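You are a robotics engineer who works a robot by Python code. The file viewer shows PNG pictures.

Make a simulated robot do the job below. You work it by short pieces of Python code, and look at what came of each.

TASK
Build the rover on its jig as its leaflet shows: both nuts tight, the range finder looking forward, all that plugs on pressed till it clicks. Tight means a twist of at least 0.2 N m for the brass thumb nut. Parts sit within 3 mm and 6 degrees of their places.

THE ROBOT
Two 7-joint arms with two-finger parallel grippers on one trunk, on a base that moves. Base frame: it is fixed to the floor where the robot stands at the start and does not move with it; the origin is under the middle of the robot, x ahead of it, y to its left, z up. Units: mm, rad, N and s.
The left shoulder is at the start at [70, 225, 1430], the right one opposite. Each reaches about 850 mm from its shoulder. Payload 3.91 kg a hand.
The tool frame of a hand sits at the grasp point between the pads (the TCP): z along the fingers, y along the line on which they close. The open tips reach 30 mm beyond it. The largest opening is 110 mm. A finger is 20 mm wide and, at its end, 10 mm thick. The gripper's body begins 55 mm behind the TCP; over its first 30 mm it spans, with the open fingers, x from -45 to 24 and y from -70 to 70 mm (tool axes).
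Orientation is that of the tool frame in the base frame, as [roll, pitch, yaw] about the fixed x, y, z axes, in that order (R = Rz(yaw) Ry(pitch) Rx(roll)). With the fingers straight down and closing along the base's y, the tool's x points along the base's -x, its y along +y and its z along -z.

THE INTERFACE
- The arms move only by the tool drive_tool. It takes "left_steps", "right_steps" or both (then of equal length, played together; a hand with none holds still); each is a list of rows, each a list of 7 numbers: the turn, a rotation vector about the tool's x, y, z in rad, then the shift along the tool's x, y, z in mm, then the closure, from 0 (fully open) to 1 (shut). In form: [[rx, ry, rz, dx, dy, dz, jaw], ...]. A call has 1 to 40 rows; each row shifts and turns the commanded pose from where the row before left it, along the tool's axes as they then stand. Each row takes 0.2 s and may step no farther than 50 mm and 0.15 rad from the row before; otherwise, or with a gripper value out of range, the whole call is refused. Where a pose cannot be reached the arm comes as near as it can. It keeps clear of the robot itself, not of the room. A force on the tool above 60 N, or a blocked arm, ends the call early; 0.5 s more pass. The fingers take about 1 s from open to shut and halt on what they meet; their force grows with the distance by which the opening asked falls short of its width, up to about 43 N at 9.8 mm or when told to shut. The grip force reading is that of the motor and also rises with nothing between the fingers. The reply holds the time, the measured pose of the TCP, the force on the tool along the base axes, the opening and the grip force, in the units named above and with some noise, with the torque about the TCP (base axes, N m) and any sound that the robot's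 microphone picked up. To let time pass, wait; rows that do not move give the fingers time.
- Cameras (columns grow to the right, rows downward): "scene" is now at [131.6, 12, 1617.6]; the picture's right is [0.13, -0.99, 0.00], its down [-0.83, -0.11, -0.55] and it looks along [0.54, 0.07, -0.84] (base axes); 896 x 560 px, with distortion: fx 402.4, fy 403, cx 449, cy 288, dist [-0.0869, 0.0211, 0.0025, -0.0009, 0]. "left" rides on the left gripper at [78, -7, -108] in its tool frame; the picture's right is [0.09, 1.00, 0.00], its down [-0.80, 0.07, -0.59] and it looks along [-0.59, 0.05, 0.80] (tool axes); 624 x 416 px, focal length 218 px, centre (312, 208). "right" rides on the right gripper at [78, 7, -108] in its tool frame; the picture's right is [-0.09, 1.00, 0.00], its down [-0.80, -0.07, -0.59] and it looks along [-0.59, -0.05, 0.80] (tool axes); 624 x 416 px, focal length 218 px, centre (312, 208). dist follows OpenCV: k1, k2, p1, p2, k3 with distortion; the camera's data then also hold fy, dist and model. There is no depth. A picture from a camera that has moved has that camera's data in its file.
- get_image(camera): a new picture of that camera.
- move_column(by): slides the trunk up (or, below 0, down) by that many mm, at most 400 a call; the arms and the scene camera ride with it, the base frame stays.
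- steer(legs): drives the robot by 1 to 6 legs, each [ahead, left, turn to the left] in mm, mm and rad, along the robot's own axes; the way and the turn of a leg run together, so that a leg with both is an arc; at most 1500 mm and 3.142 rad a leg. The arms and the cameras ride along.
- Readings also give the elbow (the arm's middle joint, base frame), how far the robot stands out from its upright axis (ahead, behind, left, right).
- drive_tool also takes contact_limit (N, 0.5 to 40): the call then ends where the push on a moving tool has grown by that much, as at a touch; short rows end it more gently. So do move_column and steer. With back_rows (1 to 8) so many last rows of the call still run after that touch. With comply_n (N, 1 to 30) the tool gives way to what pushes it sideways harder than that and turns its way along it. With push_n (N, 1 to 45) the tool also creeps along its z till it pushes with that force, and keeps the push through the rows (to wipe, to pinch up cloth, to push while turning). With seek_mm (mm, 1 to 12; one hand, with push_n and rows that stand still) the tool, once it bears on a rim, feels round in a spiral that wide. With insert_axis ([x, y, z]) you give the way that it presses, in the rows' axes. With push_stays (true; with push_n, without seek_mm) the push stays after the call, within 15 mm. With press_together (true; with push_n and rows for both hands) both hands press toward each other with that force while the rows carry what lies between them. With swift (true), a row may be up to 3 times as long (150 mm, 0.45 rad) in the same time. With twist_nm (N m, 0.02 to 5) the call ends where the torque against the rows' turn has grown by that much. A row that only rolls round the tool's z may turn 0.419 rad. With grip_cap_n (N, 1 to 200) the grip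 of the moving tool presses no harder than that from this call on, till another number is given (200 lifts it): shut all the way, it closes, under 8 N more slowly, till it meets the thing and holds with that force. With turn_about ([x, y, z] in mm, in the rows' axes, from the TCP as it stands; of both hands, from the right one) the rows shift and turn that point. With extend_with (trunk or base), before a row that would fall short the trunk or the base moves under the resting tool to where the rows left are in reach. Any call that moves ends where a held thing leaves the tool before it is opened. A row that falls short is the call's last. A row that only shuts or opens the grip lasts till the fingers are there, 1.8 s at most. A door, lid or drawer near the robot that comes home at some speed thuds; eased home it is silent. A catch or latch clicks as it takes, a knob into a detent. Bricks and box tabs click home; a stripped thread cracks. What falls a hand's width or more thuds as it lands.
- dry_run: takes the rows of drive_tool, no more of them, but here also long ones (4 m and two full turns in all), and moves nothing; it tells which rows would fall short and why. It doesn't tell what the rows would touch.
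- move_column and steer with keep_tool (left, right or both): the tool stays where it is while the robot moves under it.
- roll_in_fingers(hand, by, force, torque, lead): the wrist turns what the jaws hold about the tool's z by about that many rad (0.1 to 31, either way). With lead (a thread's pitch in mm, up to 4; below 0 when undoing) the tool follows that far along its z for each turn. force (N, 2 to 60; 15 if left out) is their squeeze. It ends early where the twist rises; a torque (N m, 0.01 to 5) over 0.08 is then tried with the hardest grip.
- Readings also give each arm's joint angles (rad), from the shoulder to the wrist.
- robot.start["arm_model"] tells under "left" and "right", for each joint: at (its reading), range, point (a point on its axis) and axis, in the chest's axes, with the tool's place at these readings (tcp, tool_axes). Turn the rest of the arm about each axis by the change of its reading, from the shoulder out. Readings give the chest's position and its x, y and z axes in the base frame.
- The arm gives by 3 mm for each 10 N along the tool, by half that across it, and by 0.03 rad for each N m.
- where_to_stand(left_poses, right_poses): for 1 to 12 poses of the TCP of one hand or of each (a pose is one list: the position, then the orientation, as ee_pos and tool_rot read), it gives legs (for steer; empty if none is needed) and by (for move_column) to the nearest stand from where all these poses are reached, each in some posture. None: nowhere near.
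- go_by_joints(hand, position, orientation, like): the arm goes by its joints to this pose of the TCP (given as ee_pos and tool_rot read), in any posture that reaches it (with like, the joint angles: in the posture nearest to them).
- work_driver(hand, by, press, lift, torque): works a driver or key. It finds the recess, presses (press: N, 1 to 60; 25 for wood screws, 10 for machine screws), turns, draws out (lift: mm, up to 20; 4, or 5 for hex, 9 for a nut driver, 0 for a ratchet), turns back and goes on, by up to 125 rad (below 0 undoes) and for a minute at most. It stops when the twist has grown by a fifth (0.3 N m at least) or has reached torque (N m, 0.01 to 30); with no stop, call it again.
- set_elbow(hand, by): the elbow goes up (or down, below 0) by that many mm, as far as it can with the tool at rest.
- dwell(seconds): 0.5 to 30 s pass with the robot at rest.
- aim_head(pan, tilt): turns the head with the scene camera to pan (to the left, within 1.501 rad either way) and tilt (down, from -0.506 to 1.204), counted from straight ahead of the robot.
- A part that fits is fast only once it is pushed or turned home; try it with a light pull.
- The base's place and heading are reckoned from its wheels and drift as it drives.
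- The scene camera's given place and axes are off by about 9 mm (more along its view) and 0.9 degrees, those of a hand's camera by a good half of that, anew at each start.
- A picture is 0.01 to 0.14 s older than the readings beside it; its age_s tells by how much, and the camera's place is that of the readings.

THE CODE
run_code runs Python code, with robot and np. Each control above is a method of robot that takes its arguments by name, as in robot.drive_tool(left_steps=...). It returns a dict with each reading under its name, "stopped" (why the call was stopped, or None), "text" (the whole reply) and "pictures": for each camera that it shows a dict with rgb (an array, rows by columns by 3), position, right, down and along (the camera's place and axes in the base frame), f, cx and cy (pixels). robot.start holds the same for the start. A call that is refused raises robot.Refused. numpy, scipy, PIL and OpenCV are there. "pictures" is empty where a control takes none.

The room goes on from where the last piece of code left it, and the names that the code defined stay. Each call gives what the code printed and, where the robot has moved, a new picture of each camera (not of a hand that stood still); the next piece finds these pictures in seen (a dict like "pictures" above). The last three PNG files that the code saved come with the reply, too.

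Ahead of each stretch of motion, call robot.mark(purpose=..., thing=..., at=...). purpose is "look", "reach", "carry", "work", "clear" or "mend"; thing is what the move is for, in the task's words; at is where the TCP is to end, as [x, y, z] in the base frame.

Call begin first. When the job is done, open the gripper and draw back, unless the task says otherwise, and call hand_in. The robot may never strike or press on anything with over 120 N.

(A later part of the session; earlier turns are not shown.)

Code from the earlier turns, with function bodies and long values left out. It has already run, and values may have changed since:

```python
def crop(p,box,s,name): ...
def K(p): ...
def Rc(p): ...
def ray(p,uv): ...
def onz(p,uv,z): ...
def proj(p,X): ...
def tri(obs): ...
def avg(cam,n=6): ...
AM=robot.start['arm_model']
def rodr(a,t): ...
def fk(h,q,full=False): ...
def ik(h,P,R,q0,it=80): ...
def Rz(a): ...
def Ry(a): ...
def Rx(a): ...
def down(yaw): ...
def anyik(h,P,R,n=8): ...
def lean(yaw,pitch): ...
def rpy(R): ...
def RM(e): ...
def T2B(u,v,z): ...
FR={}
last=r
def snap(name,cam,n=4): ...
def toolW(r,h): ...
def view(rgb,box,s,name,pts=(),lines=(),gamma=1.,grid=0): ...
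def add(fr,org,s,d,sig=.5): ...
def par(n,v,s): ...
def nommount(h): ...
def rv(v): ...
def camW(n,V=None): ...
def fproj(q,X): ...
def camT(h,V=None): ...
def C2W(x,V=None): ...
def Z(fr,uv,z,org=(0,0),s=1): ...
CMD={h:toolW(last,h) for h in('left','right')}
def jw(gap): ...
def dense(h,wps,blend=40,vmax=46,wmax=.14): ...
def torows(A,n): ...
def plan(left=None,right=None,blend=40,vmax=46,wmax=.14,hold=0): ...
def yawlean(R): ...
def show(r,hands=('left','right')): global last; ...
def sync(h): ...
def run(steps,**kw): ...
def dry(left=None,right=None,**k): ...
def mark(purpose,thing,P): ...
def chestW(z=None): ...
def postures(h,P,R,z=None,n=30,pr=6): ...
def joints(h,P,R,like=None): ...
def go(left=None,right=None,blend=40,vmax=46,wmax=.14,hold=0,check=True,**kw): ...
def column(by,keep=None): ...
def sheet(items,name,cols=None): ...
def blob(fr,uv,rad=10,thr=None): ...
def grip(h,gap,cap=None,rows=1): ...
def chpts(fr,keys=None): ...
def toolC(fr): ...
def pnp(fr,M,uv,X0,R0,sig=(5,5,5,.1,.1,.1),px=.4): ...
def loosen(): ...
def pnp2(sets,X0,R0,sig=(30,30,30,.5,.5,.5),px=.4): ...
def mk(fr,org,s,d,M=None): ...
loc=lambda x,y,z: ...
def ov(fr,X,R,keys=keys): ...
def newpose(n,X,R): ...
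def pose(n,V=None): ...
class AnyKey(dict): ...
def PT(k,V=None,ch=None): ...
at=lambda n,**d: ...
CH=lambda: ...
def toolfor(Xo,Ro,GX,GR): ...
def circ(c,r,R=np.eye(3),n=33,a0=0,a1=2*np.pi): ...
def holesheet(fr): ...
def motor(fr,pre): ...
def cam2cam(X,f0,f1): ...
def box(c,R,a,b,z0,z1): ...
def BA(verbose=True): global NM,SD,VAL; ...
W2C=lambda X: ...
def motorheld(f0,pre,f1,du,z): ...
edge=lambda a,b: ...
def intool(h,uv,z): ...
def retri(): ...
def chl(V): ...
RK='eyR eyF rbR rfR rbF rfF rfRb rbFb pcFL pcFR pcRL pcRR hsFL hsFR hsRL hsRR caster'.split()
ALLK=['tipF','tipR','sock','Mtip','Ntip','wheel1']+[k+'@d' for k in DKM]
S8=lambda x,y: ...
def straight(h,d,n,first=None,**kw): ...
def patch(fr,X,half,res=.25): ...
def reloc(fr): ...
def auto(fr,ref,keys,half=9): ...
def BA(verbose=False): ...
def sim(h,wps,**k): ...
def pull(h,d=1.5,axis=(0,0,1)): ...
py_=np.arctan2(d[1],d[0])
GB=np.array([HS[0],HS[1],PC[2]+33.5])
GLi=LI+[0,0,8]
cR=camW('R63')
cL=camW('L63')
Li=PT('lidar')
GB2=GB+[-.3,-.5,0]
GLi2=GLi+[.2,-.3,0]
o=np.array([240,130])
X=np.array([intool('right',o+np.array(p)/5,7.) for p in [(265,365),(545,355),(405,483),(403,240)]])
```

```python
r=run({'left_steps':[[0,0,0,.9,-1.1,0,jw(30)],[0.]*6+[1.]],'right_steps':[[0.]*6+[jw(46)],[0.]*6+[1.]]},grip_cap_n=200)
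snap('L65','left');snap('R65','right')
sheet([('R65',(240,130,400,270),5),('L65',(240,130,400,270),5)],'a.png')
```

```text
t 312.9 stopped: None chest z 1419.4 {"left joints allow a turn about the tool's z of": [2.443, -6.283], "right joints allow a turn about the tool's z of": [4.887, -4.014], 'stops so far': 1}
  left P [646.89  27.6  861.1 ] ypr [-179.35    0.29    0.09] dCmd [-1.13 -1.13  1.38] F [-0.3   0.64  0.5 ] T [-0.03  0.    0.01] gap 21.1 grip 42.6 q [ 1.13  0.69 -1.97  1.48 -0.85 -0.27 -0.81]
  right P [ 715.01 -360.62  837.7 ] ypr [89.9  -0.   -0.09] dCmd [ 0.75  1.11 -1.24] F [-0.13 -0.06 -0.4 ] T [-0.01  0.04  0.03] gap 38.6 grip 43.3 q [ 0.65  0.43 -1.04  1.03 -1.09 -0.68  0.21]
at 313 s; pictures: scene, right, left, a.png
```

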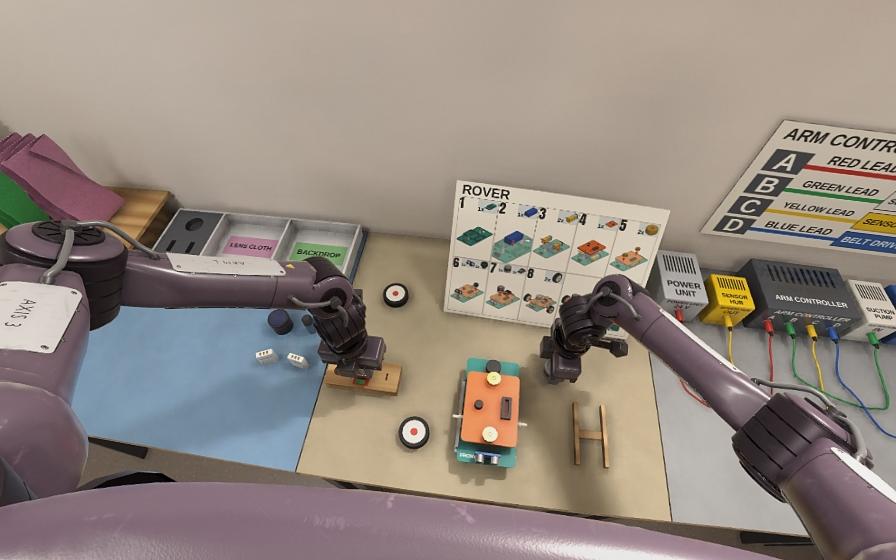

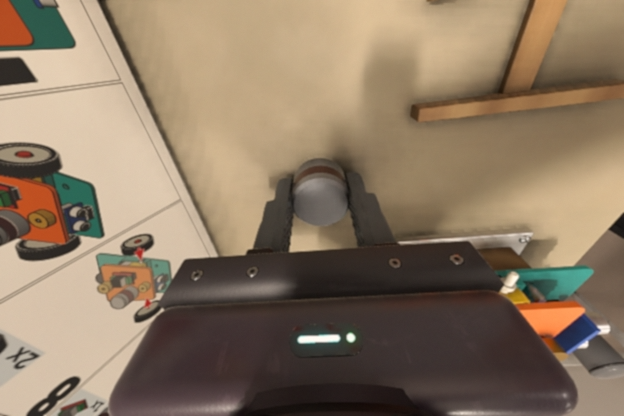

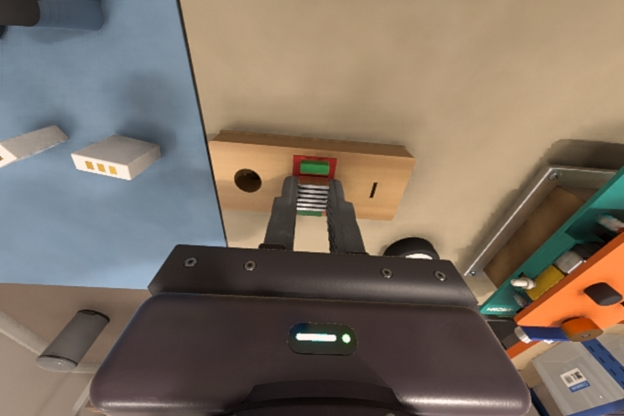

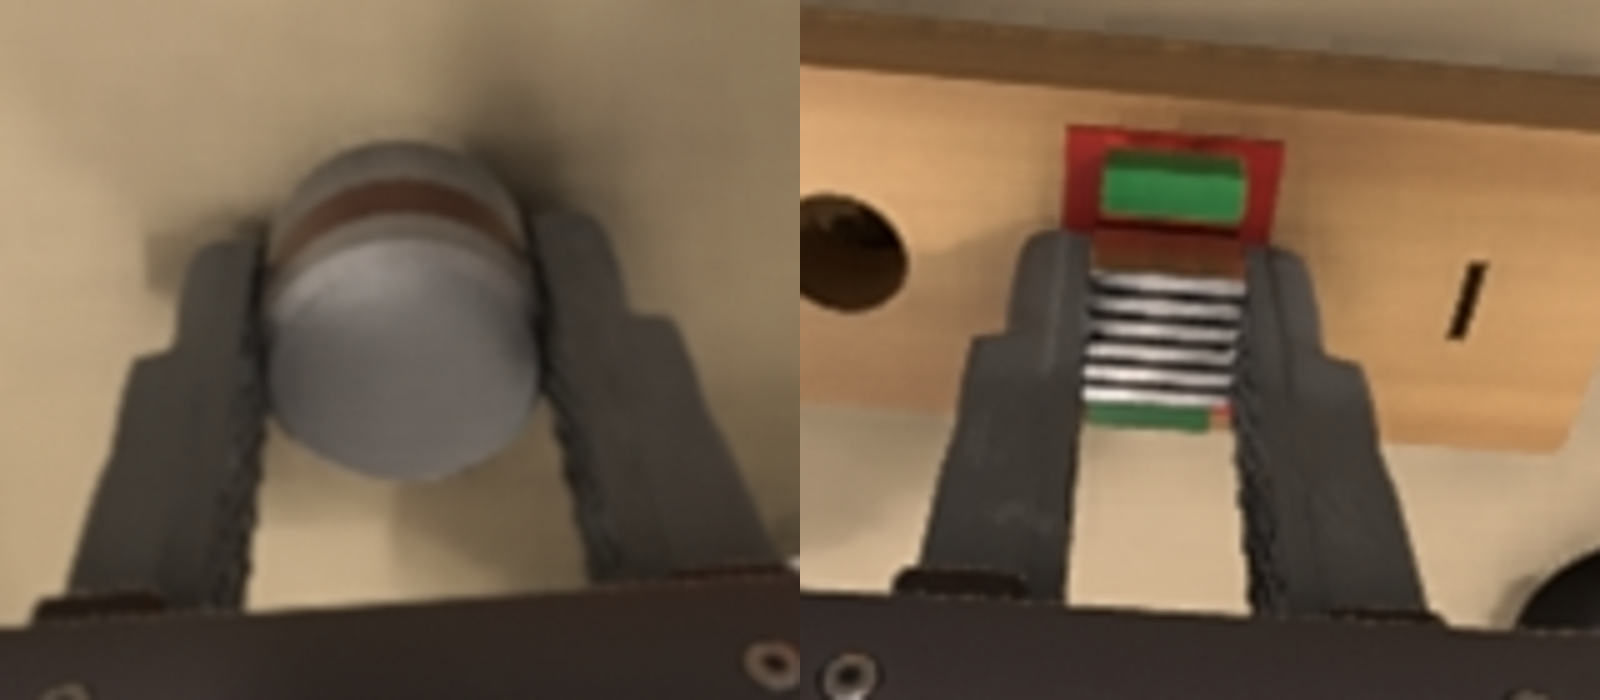

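```python
Pg=PT('Peg@d');print(Pg)
mark('carry','scanner',[Pg[0],Pg[1],908.6])
PL=CMD['left'][0];PR=CMD['right'][0]
cy=VAL['cyaw']
r=go(left=[(PL+[0,0,40],None,None),([630,-20,945],down(-np.pi+cy),None)],
     right=[(PR+[0,0,45],None,None),([668,-305,945],None,None),([Pg[0],Pg[1],945],down(np.pi/2),None),([Pg[0],Pg[1],932],None,None)],blend=25,vmax=36,hold=1)
snap('L66','left');snap('R66','right');snap('S66','scene')
print(ALLK,RK)
```

```text
[ 600.37 -210.65  881.06]
t 316.0 stopped: None chest z 1419.5 {"left joints allow a turn about the tool's z of": [2.618, -3.665], "right joints allow a turn about the tool's z of": [1.92, -4.712], 'stops so far': 1}
  left P [629.13 -20.84 947.2 ] ypr [-179.35    0.29    0.09] dCmd [-0.86 -0.85  2.2 ] F [ 0.62 -0.33 -0.5 ] T [ 0.02 -0.02 -0.01] gap 21.1 grip 43.5 q [ 1.27  0.71 -1.91  1.77 -1.08 -0.32 -0.55]
  right P [ 599.59 -212.14  931.  ] ypr [89.78 -0.   -0.21] dCmd [-0.79 -1.48 -0.99] F [-0.3  -0.85 -0.8 ] T [-0.   -0.01 -0.01] gap 38.6 grip 43.1 q [ 0.94  0.32 -1.57  1.57 -1.34 -0.59  1.18]
['tipF', 'tipR', 'sock', 'Mtip', 'Ntip', 'wheel1', 'HF@d', 'HR@d', 'Peg@d', 'SFR@d', 'SFL@d', 'SRL@d', 'SRR@d', 'TFR@d', 'TFL@d', 'TRL@d', 'TRR@d'] ['eyR', 'eyF', 'rbR', 'rfR', 'rbF', 'rfF', 'rfRb', 'rbFb', 'pcFL', 'pcFR', 'pcRL', 'pcRR', 'hsFL', 'hsFR', 'hsRL', 'hsRR', 'caster']
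at 316 s; pictures: scene, right, left
```

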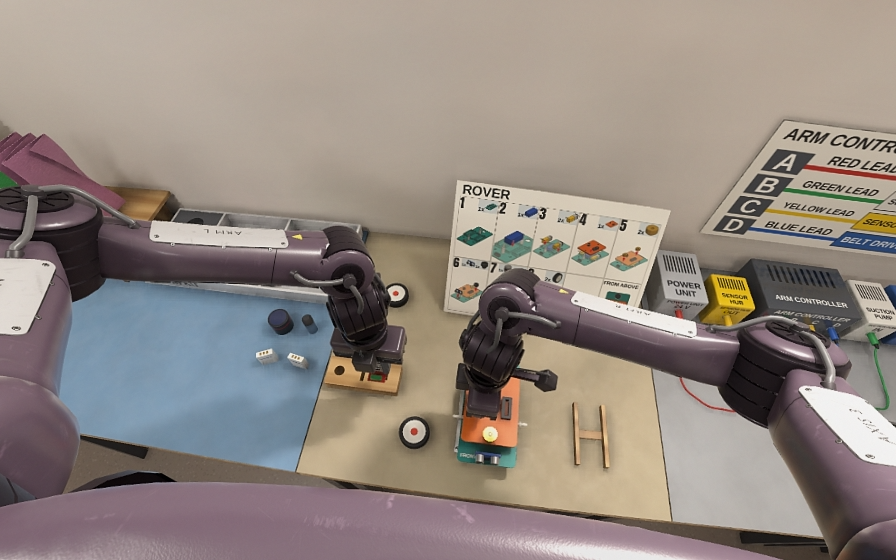

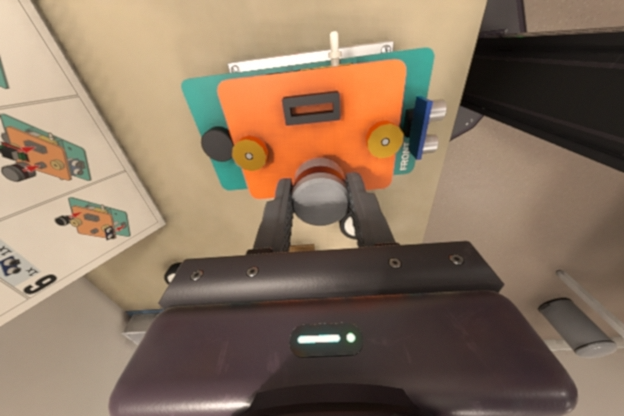

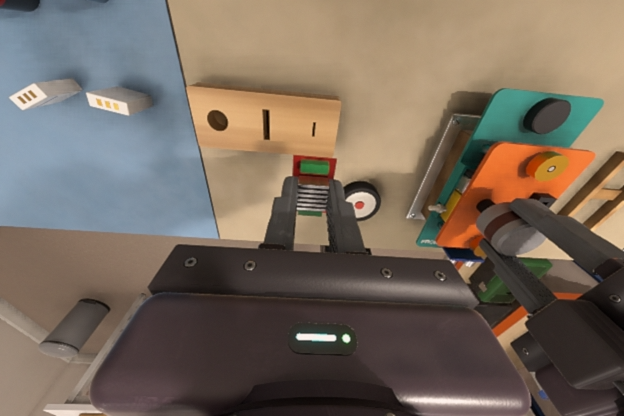

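```python
cR=camW('R66');cL=camW('L66')
ks=[k for k in ALLK if k not in('wheel1','sock')]
Pt,Rt=toolC('R66')
view(FR['R66'][1]['rgb'],(220,20,420,240),6,'a.png',pts=fproj(cR,[PT(k) for k in ks]),lines=[fproj(camT('right'),circ([0,0,z],20)) for z in(7,38)])
view(FR['L66'][1]['rgb'],(420,130,600,280),7,'b.png',pts=fproj(cL,[PT(k) for k in ks]),lines=[fproj(cL,circ(Pg,7))]+[fproj(cL,circ(Pt+Rt@[0,0,38],20))])
```

```text
at 316 s; pictures: a.png, b.png
```

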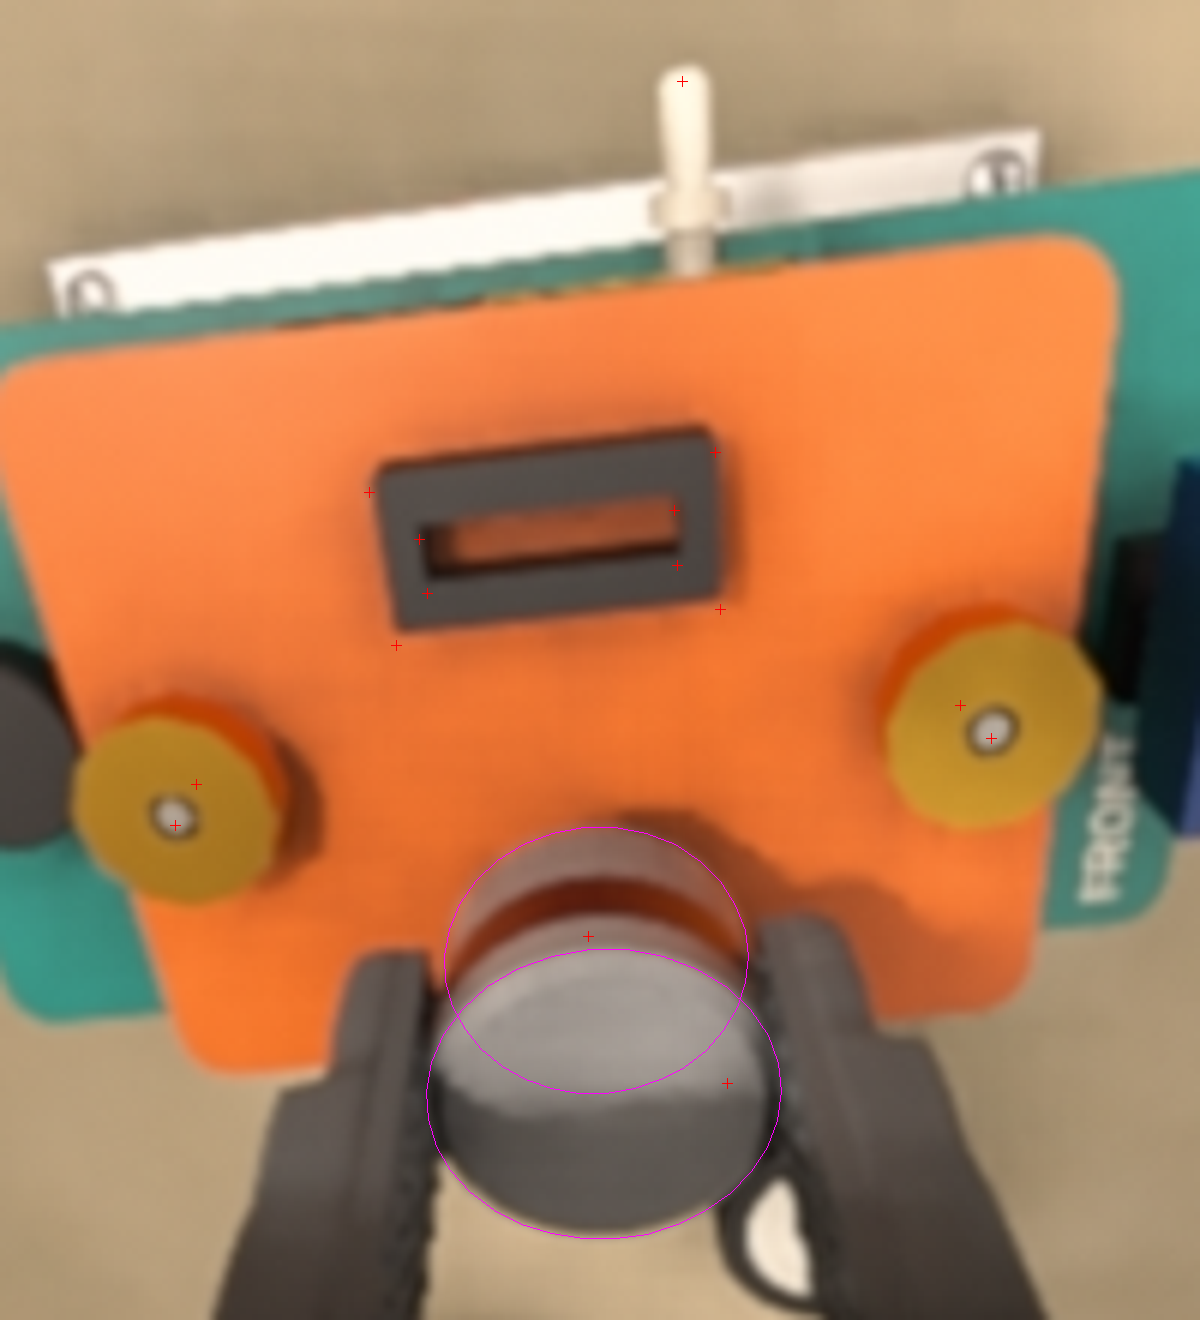

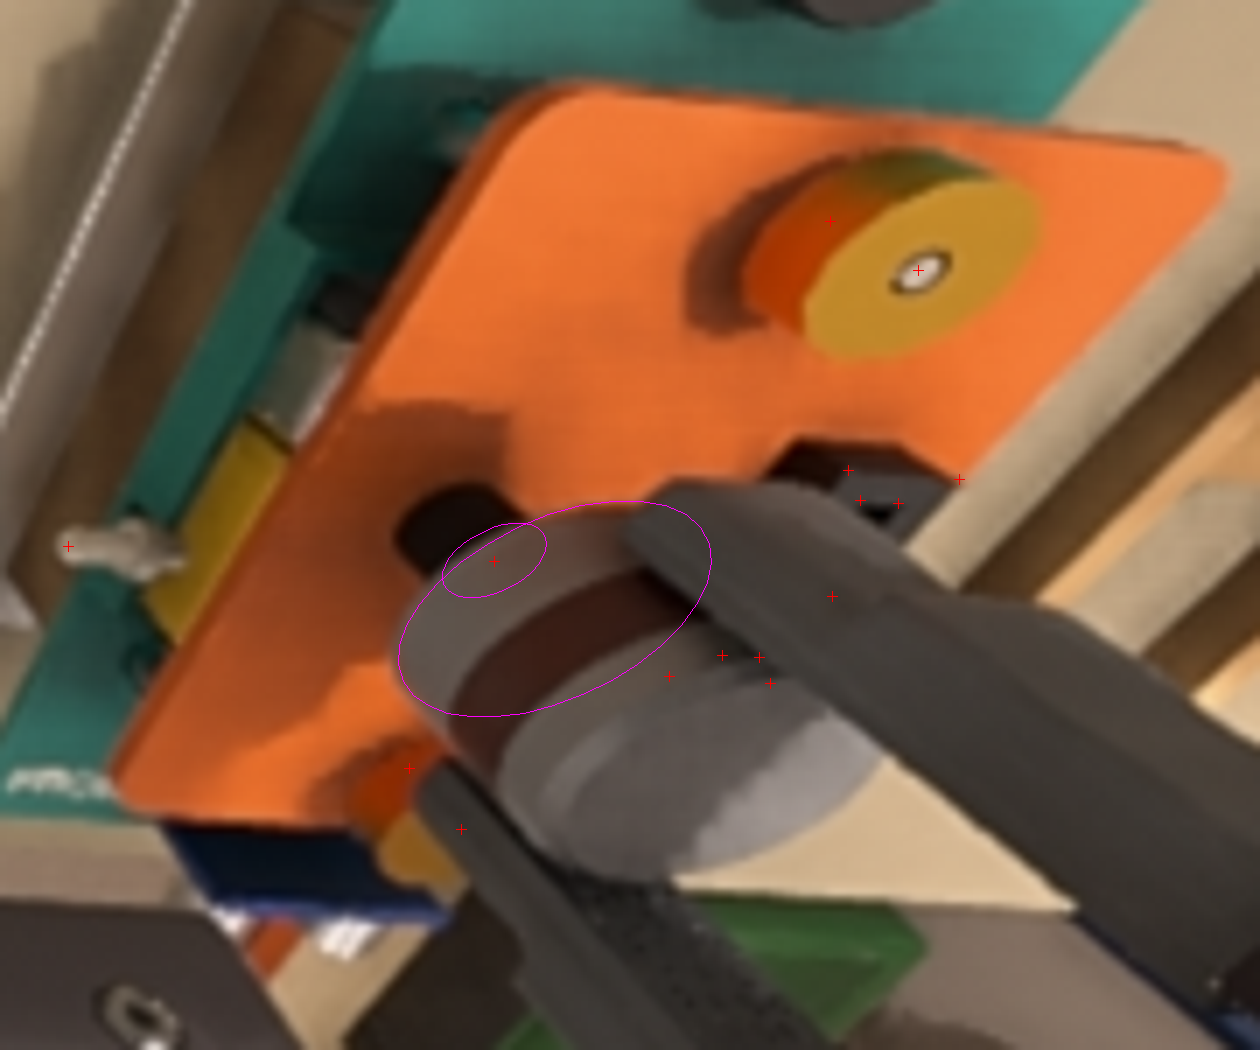

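```python
def addnear(fr,org,s,uvs,keys,sig=.5):
    pr=fproj(camW(fr),[PT(k) for k in keys])
    d={}
    for uv in uvs:
        p=np.array(org)+np.array(uv)/s;k=keys[int(np.argmin(np.linalg.norm(pr-p,axis=1)))];d[k]=uv
    print(d);add(fr,org,s,d,sig)
addnear('R66',(220,20),6,[(420,524),(676,497),(681,551),(425,581),(991,731),(174,816)],['TFR@d','TFL@d','TRL@d','TRR@d','tipF','tipR'],.4)
reloc('R66')
Pt,Rt=toolC('R66');print(Pt,yawlean(Rt),'lidar bottom',Pt+Rt@[.3,-.1,38],'peg',Pg)
for k in ['TFR@d','TFL@d','TRL@d','TRR@d','tipF','tipR','Peg@d','HF@d','HR@d']: print(k,PT(k),W2C(PT(k)))
print([W2C(Z('R66',uv,880.5,(220,20),6)) for uv in [(420,524),(676,497),(681,551),(425,581)]])
print([W2C(Z('R66',uv,PT('tipF')[2],(220,20),6)) for uv in [(991,731),(174,816)]])
```

```text
{'TRR@d': (420, 524), 'TFR@d': (676, 497), 'TFL@d': (681, 551), 'TRL@d': (425, 581), 'tipF': (991, 731), 'tipR': (174, 816)}
reloc R66 [0.17 1.32 0.01] res [[-0.2, 0.4], [-0.1, -0.0], [-0.5, 0.4], [0.3, 0.1], [0.5, -0.6], [-0.0, -0.3]]
[ 599.56 -210.39  930.53] [89.82 -0.06 -0.12] lidar bottom [ 599.74 -210.73  892.53] peg [ 600.37 -210.65  881.06]
TFR@d [ 585.96 -264.26  880.46] [-14.57 -29.69  37.76]
TFL@d [ 585.92 -258.16  880.47] [-14.54 -23.59  37.77]
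TRL@d [ 615.72 -257.94  880.49] [ 15.26 -23.72  37.79]
TRR@d [ 615.76 -264.04  880.48] [ 15.23 -29.82  37.78]
tipF [ 548.2  -235.01  884.34] [-51.99   0.    41.64]
tipR [ 652.17 -233.8   884.34] [51.99 -0.   41.64]
Peg@d [ 600.37 -210.65  881.06] [ 0.46 23.75 38.35]
HF@d [ 548.55 -234.52  870.48] [-51.63   0.49  27.78]
HR@d [ 652.55 -233.75  870.56] [52.37  0.04 27.85]
[array([ 15.03, -30.04,  37.8 ]), array([-14.59, -29.66,  37.8 ]), array([-14.86, -23.8 ,  37.8 ]), array([ 15.5 , -23.78,  37.8 ])]
[array([-51.65,   0.4 ,  41.64]), array([52.05,  0.22, 41.64])]
at 316 s; pictures: none, as the robot has not moved
```

```python
CMD['right']=(Pt,Rt)
d=Rt.T@np.array([.55,.15,0])
r=straight('right',[0,0,19],5,first=[d[0],d[1],4],contact_limit=4)
print('lidar bottom z',toolW(last,'right')[0][2]-38)
```

```text
t 317.4 stopped: stopped in row 5 (right hand): the force on the tool changed by as much as was asked; the commanded pose now lies on the row's line, as far along as the tool got chest z 1419.0 {"right joints allow a turn about the tool's z of": [1.92, -4.712], 'stops so far': 1, 'stopped in row 5 (right hand)': "the force on the tool changed by as much as was asked; the commanded pose now lies on the row's line, as far along as the tool got"}
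  right P [ 601.13 -212.28  920.9 ] ypr [89.78 -0.   -0.21] dCmd [ 0.97 -2.01 13.37] F [-0.65  0.55 -1.  ] T [-0.01  0.04 -0.01] gap 38.6 grip 43.1 q [ 0.98  0.31 -1.64  1.54 -1.28 -0.56  1.18]
lidar bottom z 882.9
at 317 s; pictures: scene, right
```

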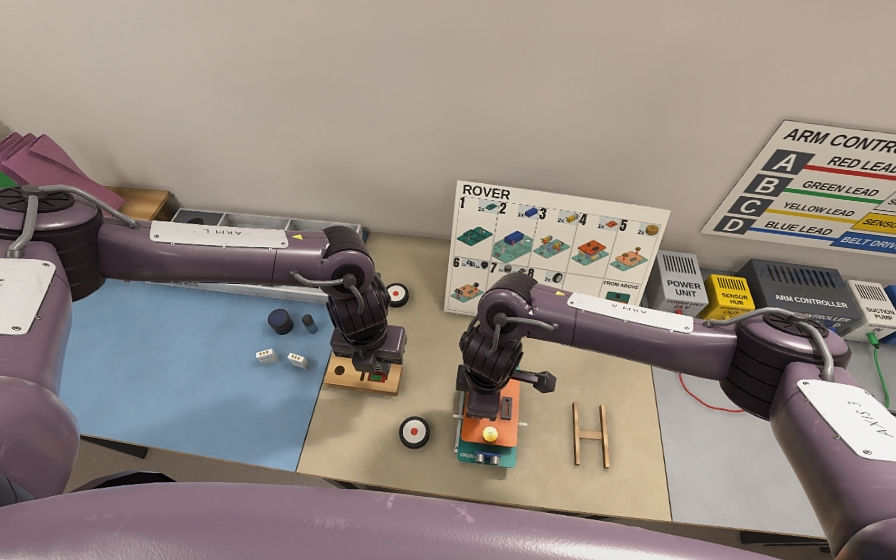

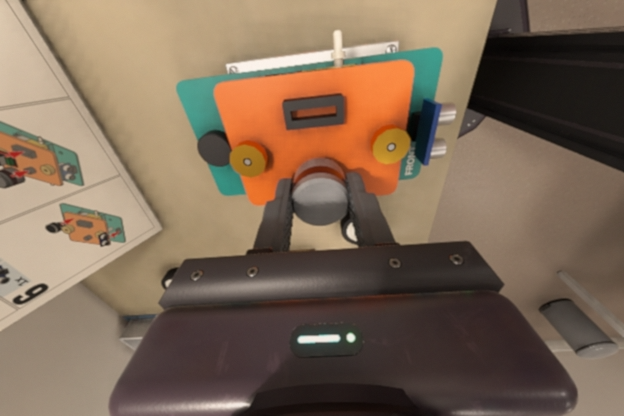

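```python
snap('R67','right');snap('L67','left')
DK=['TFR@d','TFL@d','TRL@d','TRR@d','tipF','tipR']
auto('R67','R66',DK)
Pt,Rt=toolC('R67');print(Pt,yawlean(Rt),'lidar bottom',Pt+Rt@[.3,-.1,38],'peg',Pg)
cL=camW('L67')
view(FR['L67'][1]['rgb'],(420,130,600,280),7,'b.png',pts=fproj(cL,[PT(k) for k in ks]),lines=[fproj(cL,circ(Pg-[0,0,10.5],7))]+[fproj(cL,circ(Pt+Rt@[0,0,38],20))])
print(last['text'])
```

```text
reloc R67 [-0.7   1.94 -1.78] res [[-0.2, 0.2], [-0.1, -0.0], [0.1, -0.2], [0.2, 0.2], [0.1, -0.0], [0.0, -0.2]]
[ 600.85 -210.5   919.92] [89.82 -0.02 -0.24] lidar bottom [ 601.1  -210.82  881.92] peg [ 600.37 -210.65  881.06]
t: 317.4
left_ee_pos: [598.9, 193.6, 947.2]
left_tool_rot: [3.14, 0.005, 0.357]
left_wrist_force: [0.7, -0.4, 0.4]
left_ft_torque: [-0.01, 0.02, 0.0]
left_finger_gap: 21.1
left_grasp_force: 43.0
left_joint angles: [1.271, 0.714, -1.909, 1.768, -1.082, -0.323, -0.553]
left_elbow: [427.2, 382.9, 1343.8]
right_ee_pos: [637.5, 3.9, 920.9]
right_tool_rot: [-3.138, 0.0, -1.229]
right_wrist_force: [-0.8, 0.3, -1.0]
right_ft_torque: [-0.02, 0.04, -0.01]
right_finger_gap: 38.6
right_grasp_force: 43.1
right_joint angles: [0.983, 0.312, -1.642, 1.543, -1.276, -0.555, 1.176]
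right_elbow: [684.7, -275.9, 1258.3]
right joints allow a turn about the tool's z of: [1.92, -4.712]
trunk travel left (down, up): [-915.0, 25.0]
robot x, y, heading: [289.8, -100.4, 0.357]
stands out: [497.0, 265.0, 483.0, 361.0]
chest position: [293.9, -100.3, 1419.0]
chest axes: [[0.9381, 0.3464, -0.004], [-0.3464, 0.9381, -0.0008], [0.0034, 0.0022, 1.0]]
head pan, tilt: [0.129, 0.988]
stops so far: 1
stopped in row 5 (right hand): the force on the tool changed by as much as was asked; the commanded pose now lies on the row's line, as far along as the tool got
at 317 s; pictures: b.png
```

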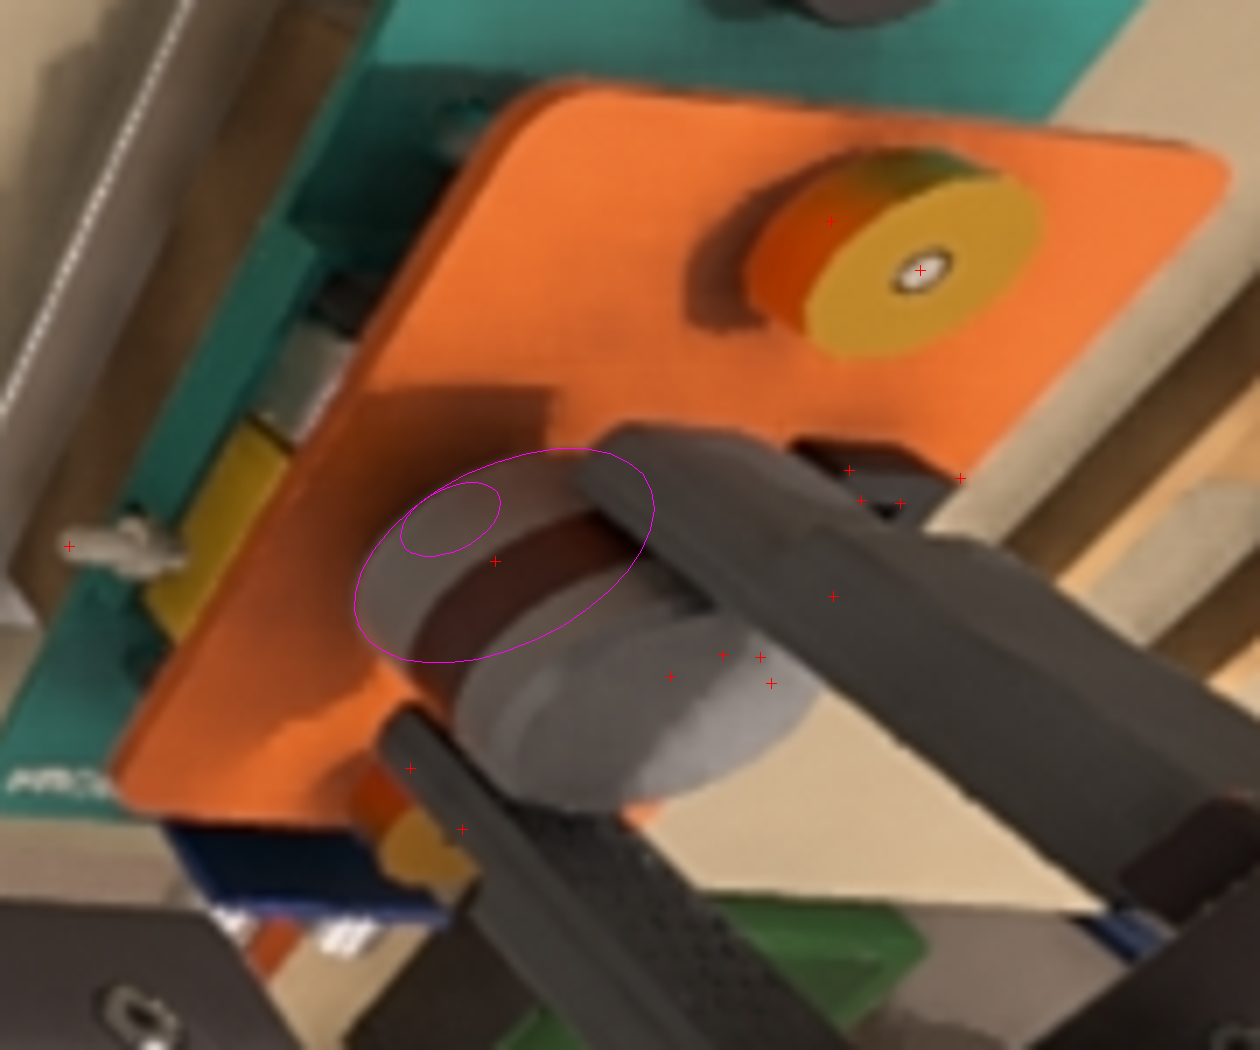

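```python
mark('work','scanner',[Pg[0],Pg[1],908.6])
r=run({'right_steps':[[0.]*6+[1.]]*3},push_n=25,seek_mm=3)
print(r['text'][-600:])
snap('R68','right');snap('L68','left')
auto('R68','R66',DK)
Pt,Rt=toolC('R68');print(Pt,yawlean(Rt),'lidar bottom',Pt+Rt@[.3,-.1,38],'peg',Pg)
cL=camW('L68')
sheet([('L68',(420,130,600,280),4.5,dict(lines=[fproj(cL,circ(Pg-[0,0,10.5],20))])),('R68',(230,90,410,240),4.5,dict(lines=[fproj(camT('right'),circ([0,0,z],20)) for z in(7,38)]))],'a.png')
```

```text
t 320.3 stopped: stopped in row 3 (right hand): it sank and bears again, or is held from two sides; the commanded pose is now the measured one chest z 1418.5 {'left_mean force': [0.07, -0.17, -0.16], 'right_mean force': [-2.16, -1.06, 5.37], "right joints allow a turn about the tool's z of": [2.094, -4.712], 'the right tool went since the first touch': [-0.2, 0.3, -0.8], 'heard': 'snap', 'stops so far': 1, 'stopped in row 3 (right hand)': 'it sank and bears again, or is held from two sides; the commanded pose is now the measured one'}
  right P [ 600.77 -211.51  908.9 ] ypr [89.84 -0.06  0.09] dCmd [ -0.36   0.77 -12.  ] F [-2.9  -0.97  1.2 ] T [-0.   -0.06  0.01] gap 38.6 grip 42.9 q [ 0.97  0.3  -1.65  1.5  -1.25 -0.56  1.15]
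bow: [684.0, -275.1, 1251.0]
right joints allow a turn about the tool's z of: [2.094, -4.712]
the right tool went since the first touch: [-0.2, 0.3, -0.8]
trunk travel left (down, up): [-915.0, 25.0]
robot x, y, heading: [289.8, -100.4, 0.357]
stands out: [498.0, 265.0, 483.0, 359.0]
chest position: [291.3, -101.1, 1418.5]
chest axes: [[0.9381, 0.3464, -0.0035], [-0.3464, 0.9381, -0.0005], [0.0031, 0.0016, 1.0]]
head pan, tilt: [0.129, 0.988]
heard: snap
stops so far: 1
stopped in row 3 (right hand): it sank and bears again, or is held from two sides; the commanded pose is now the measured one
reloc R68 [ 0.32  0.91 -0.35] res [[-0.0, 0.2], [0.1, 0.0], [0.0, -0.1], [0.1, 0.2], [0.0, -0.1], [-0.1, -0.2]]
[ 600.51 -210.22  908.87] [89.98  0.03  0.15] lidar bottom [ 600.5  -210.5   870.87] peg [ 600.37 -210.65  881.06]
at 320 s; pictures: scene, right, a.png
```

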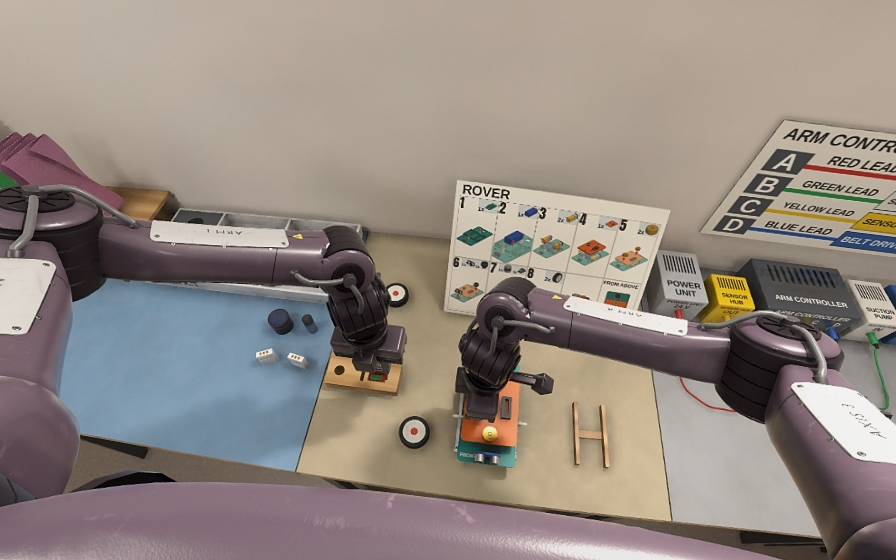

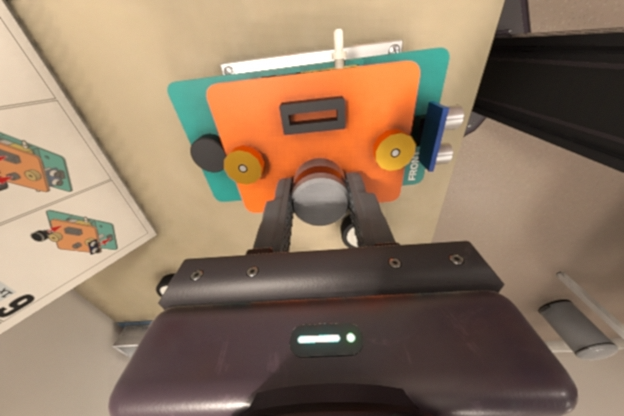

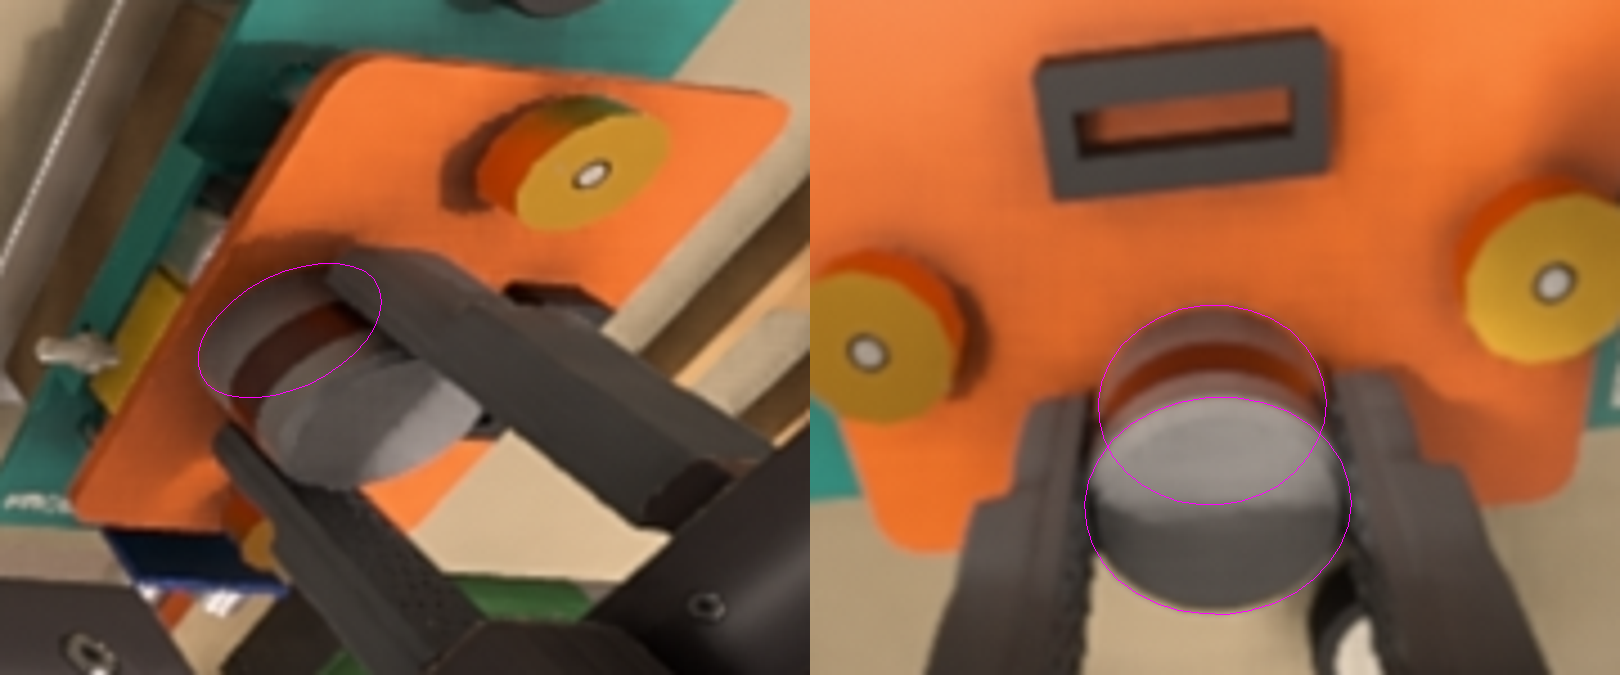

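```python
r=pull('right',1.7)
snap('R69','right');snap('L69','left')
auto('R69','R68',DK)
Pt2,Rt2=toolC('R69');print(Pt2-Pt)
sheet([('L68',(400,80,620,280),3.5),('L69',(400,80,620,280),3.5)],'a.png')
```

```text
t 321.4 stopped: None chest z 1418.8 {'left_mean force': [0.06, -0.07, 0.04], 'right_mean force': [-1.75, -1.77, -2.34], "right joints allow a turn about the tool's z of": [2.094, -4.712], 'stops so far': 1}
  right P [ 600.87 -211.54  909.  ] ypr [89.84 -0.06  0.21] dCmd [ 0.09 -0.04 -1.6 ] F [-2.19 -0.17 -4.2 ] T [-0.01 -0.04  0.04] gap 38.6 grip 43.1 q [ 0.97  0.3  -1.65  1.5  -1.25 -0.55  1.15]
pull force along axis 2.3446471746402655
reloc R69 [ 0.22  0.83 -0.48] res [[-0.0, 0.0], [-0.0, 0.0], [0.1, -0.0], [0.1, 0.0], [-0.1, -0.0], [-0.0, -0.0]]
[ 0.04 -0.    0.04]
at 321 s; pictures: scene, a.png
```

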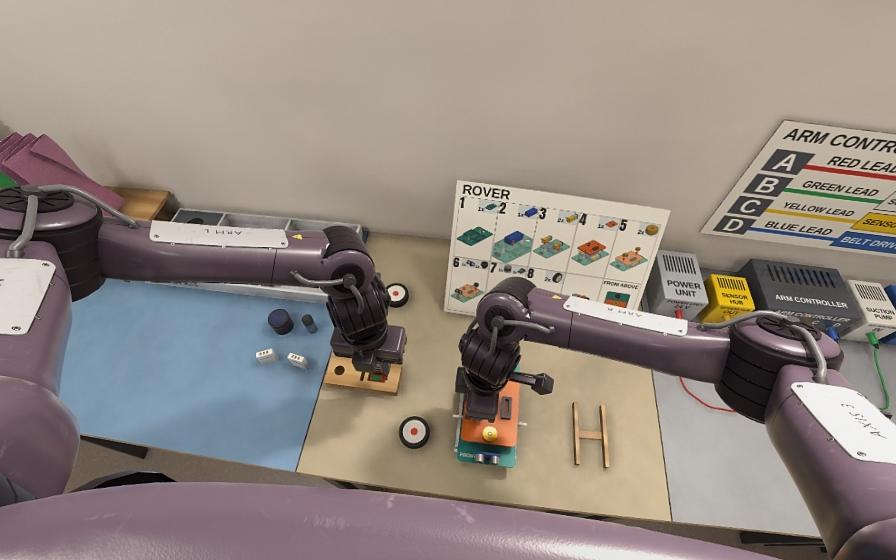

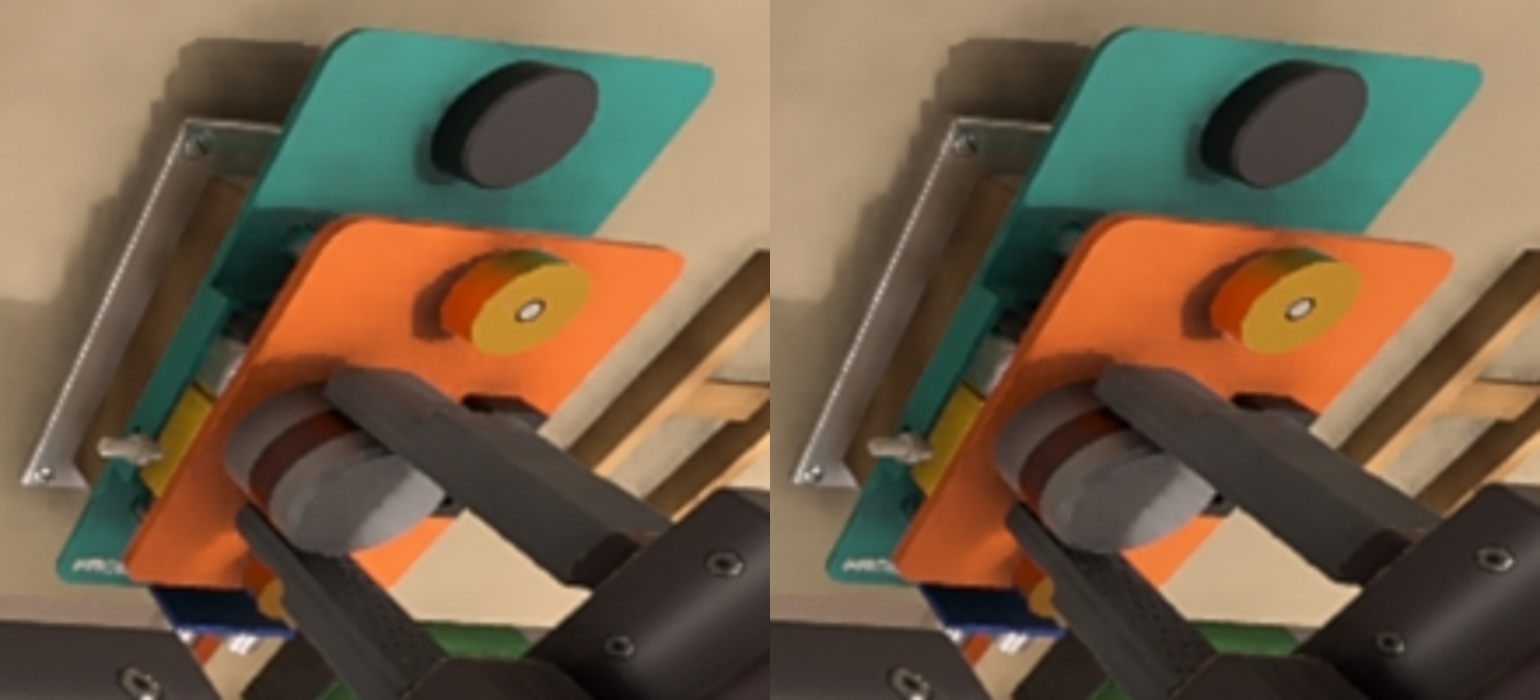

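```python
print(AM['left']['range'],AM['right']['range'])
o,A=chestW()
for h in('left','right'):
    print(h,(o+np.array(fk(h,np.array(last[h+'_joint angles']),True)[2])@A.T).round())
```

```text
[[-1.15192, 2.96706], [-0.40143, 2.56563], [-2.56563, 2.56563], [0.03491, 2.51327], [-1.46608, 1.46608], [-2.00713, 2.00713], [-3.00197, 3.00197]] [[-1.15192, 2.96706], [-0.40143, 2.56563], [-2.56563, 2.56563], [0.03491, 2.51327], [-1.46608, 1.46608], [-2.00713, 2.00713], [-3.00197, 3.00197]]
left [[ 305.  -40. 1419.]
 [ 304.   30. 1419.]
 [ 369.   90. 1399.]
 [ 529.  214. 1342.]
 [ 644.  -11. 1209.]
 [ 624.  -23. 1138.]
 [ 624.  -23. 1083.]]
right [[ 307. -350. 1419.]
 [ 308. -420. 1419.]
 [ 379. -446. 1370.]
 [ 548. -487. 1251.]
 [ 633. -229. 1164.]
 [ 597. -212. 1101.]
 [ 597. -212. 1046.]]
at 321 s; pictures: none, as the robot has not moved
```

```python
Mt=PT('Mtip');Nt=PT('Ntip');W1=PT('wheel1');W2=np.array([851.8,3.9,819.1]);print(Mt,Nt,W1)
def placeR(h,a): return lean((-np.pi/2 if h=='right' else np.pi/2)+cy,-(np.pi/2-a))
for adeg in (20,30,45):
    a=np.radians(adeg)
    for h,T in(('right',Mt),('left',Nt)):
        R=placeR(h,a);P=T-R[:,2]*24
        for z in (1419,1320):
            print(h,adeg,z,'z axis',R[:,2],'x',R[:,0]);postures(h,P,R,z,n=16,pr=3)
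```

```text
[ 581.5  -303.59  854.62] [ 579.31 -165.66  855.11] [550.05 -95.85 818.36]
right 20 1419 z axis [-0.01  0.94 -0.34] x [-0.    0.34  0.94]
   margin 0.19 [ 0.26  0.62 -0.81  0.97 -1.1   0.62  2.81] elbow [ 388. -580. 1178.]
   margin 0.05 [ 0.49  0.79 -1.44  1.16 -0.43  0.85 -2.95] elbow [ 418. -618. 1221.]
   margin 0.47 [ 0.78  0.75 -2.09  1.17  0.34  0.87 -2.38] elbow [ 464. -611. 1247.]
right 20 1320 z axis [-0.01  0.94 -0.34] x [-0.    0.34  0.94]
   margin 0.05 [-0.04  0.56 -0.18  1.4  -1.42  0.24  2.94] elbow [ 319. -576. 1063.]
   margin 0.05 [-0.03  0.59 -0.22  1.41 -1.38  0.28  2.95] elbow [ 320. -583. 1068.]
   margin 0.37 [ 0.79  1.07 -1.76  1.61 -0.16  0.74 -2.63] elbow [ 422. -672. 1203.]
left 20 1419 z axis [ 0.01 -0.94 -0.34] x [ 0.   -0.34  0.94]
   margin 0.21 [ 0.12  0.34 -0.4   0.97 -1.26  0.2   2.68] elbow [ 355.  122. 1138.]
   margin 0.05 [ 0.22  0.52 -0.83  1.09 -0.94  0.49  2.95] elbow [ 375.  167. 1161.]
   margin 0.24 [ 0.55  0.68 -1.59  1.23 -0.21  0.7  -2.76] elbow [ 430.  205. 1209.]
   margin 0.10 [ 0.91  0.49 -2.46  1.15  0.73  0.59 -2.05] elbow [ 507.  163. 1241.]
left 20 1320 z axis [ 0.01 -0.94 -0.34] x [ 0.   -0.34  0.94]
   margin 0.05 [ 0.21  0.8  -0.9   1.6  -0.74  0.43 -2.95] elbow [ 360.  235. 1108.]
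   margin 0.29 [ 0.55  0.91 -1.43  1.65 -0.34  0.53 -2.71] elbow [ 409.  257. 1153.]
   margin 0.51 [ 0.89  0.9  -1.92  1.66  0.02  0.55 -2.49] elbow [ 454.  254. 1187.]
   margin 0.08 [ 1.22  0.71 -2.49  1.63  0.52  0.5  -2.19] elbow [ 517.  219. 1224.]
right 30 1419 z axis [-0.01  0.87 -0.5 ] x [-0.01  0.5   0.87]
   margin 0.17 [ 0.06  0.49 -0.32  1.12 -1.3   0.09  2.76] elbow [ 343. -555. 1153.]
   margin 0.05 [ 0.47  0.86 -1.36  1.33 -0.52  0.58 -2.95] elbow [ 409. -633. 1232.]
   margin 0.25 [ 0.67  0.87 -1.71  1.36 -0.24  0.63 -2.75] elbow [ 436. -636. 1254.]
right 30 1320 z axis [-0.01  0.87 -0.5 ] x [-0.01  0.5   0.87]
   margin 0.05 [ 0.16  0.97 -0.77  1.68 -0.85  0.38 -2.95] elbow [ 353. -659. 1144.]
   margin 0.17 [ 0.38  1.07 -1.11  1.71 -0.64  0.46 -2.83] elbow [ 378. -673. 1174.]
   margin 0.30 [ 0.71  1.11 -1.56  1.73 -0.4   0.51 -2.7 ] elbow [ 408. -679. 1206.]
   margin 0.37 [ 0.87  1.11 -1.78  1.74 -0.28  0.53 -2.63] elbow [ 423. -679. 1219.]
left 30 1419 z axis [ 0.01 -0.87 -0.5 ] x [ 0.01 -0.5   0.87]
   margin 0.05 [-0.02  0.1   0.06  1.12 -1.42 -0.4   2.62] elbow [ 318.   61. 1121.]
   margin 0.06 [ 0.09  0.47 -0.57  1.25 -1.04  0.11  2.94] elbow [ 343.  157. 1149.]
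   margin 0.38 [ 0.72  0.73 -1.81  1.4  -0.12  0.47 -2.62] elbow [ 455.  217. 1238.]
   margin 0.09 [ 1.06  0.54 -2.48  1.37  0.48  0.41 -2.17] elbow [ 525.  175. 1276.]
left 30 1320 z axis [ 0.01 -0.87 -0.5 ] x [ 0.01 -0.5   0.87]
   margin 0.05 [ 0.11  0.74 -0.69  1.7  -0.92  0.14 -2.95] elbow [ 342.  223. 1093.]
   margin 0.13 [ 0.21  0.82 -0.87  1.72 -0.78  0.2  -2.88] elbow [ 361.  239. 1112.]
   margin 0.51 [ 0.97  0.92 -1.92  1.77 -0.13  0.35 -2.49] elbow [ 459.  260. 1203.]
   margin 0.11 [ 1.32  0.75 -2.46  1.77  0.27  0.33 -2.25] elbow [ 519.  228. 1248.]
right 45 1419 z axis [-0.01  0.71 -0.71] x [-0.01  0.71  0.71]
   margin 0.10 [-0.08  0.32 -0.04  1.36 -1.37 -0.44  2.83] elbow [ 307. -513. 1133.]
   margin 0.05 [ 0.36  0.87 -1.12  1.51 -0.71  0.16 -2.95] elbow [ 391. -637. 1228.]
   margin 0.19 [ 0.59  0.92 -1.47  1.54 -0.52  0.23 -2.81] elbow [ 421. -645. 1255.]
   margin 0.36 [ 1.07  0.84 -2.21  1.57 -0.08  0.31 -2.49] elbow [ 490. -631. 1306.]
right 45 1320 z axis [-0.01  0.71 -0.71] x [-0.01  0.71  0.71]
   margin 0.19 [ 0.22  0.99 -0.78  1.84 -0.92  0.05 -2.81] elbow [ 361. -662. 1151.]
   margin 0.35 [ 0.68  1.12 -1.41  1.87 -0.62  0.17 -2.65] elbow [ 407. -680. 1206.]
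   margin 0.42 [ 0.91  1.12 -1.69  1.88 -0.5   0.2  -2.59] elbow [ 425. -681. 1227.]
   margin 0.07 [ 1.51  0.95 -2.5   1.9  -0.07  0.25 -2.35] elbow [ 494. -655. 1292.]
left 45 1419 z axis [ 0.01 -0.71 -0.71] x [ 0.01 -0.71  0.71]
   margin 0.05 [-0.1  -0.15  0.27  1.35 -1.42 -0.93  2.59] elbow [ 294.   -9. 1121.]
   margin 0.05 [-0.04  0.32 -0.33  1.43 -1.14 -0.41  2.95] elbow [ 310.  119. 1132.]
   margin 0.20 [ 0.5   0.74 -1.34  1.53 -0.57  0.05 -2.8 ] elbow [ 418.  219. 1215.]
   margin 0.06 [ 1.23  0.52 -2.51  1.57  0.2   0.14 -2.16] elbow [ 549.  170. 1314.]
left 45 1320 z axis [ 0.01 -0.71 -0.71] x [ 0.01 -0.71  0.71]
   margin 0.32 [ 0.38  0.84 -1.01  1.85 -0.82 -0.1  -2.69] elbow [ 390.  244. 1127.]
   margin 0.34 [ 0.43  0.86 -1.08  1.86 -0.78 -0.08 -2.66] elbow [ 397.  248. 1135.]
   margin 0.45 [ 0.69  0.92 -1.42  1.88 -0.61 -0.02 -2.55] elbow [ 430.  258. 1170.]
   margin 0.44 [ 1.24  0.85 -2.13  1.9  -0.23  0.07 -2.32] elbow [ 499.  245. 1242.]
at 321 s; pictures: none, as the robot has not moved
```

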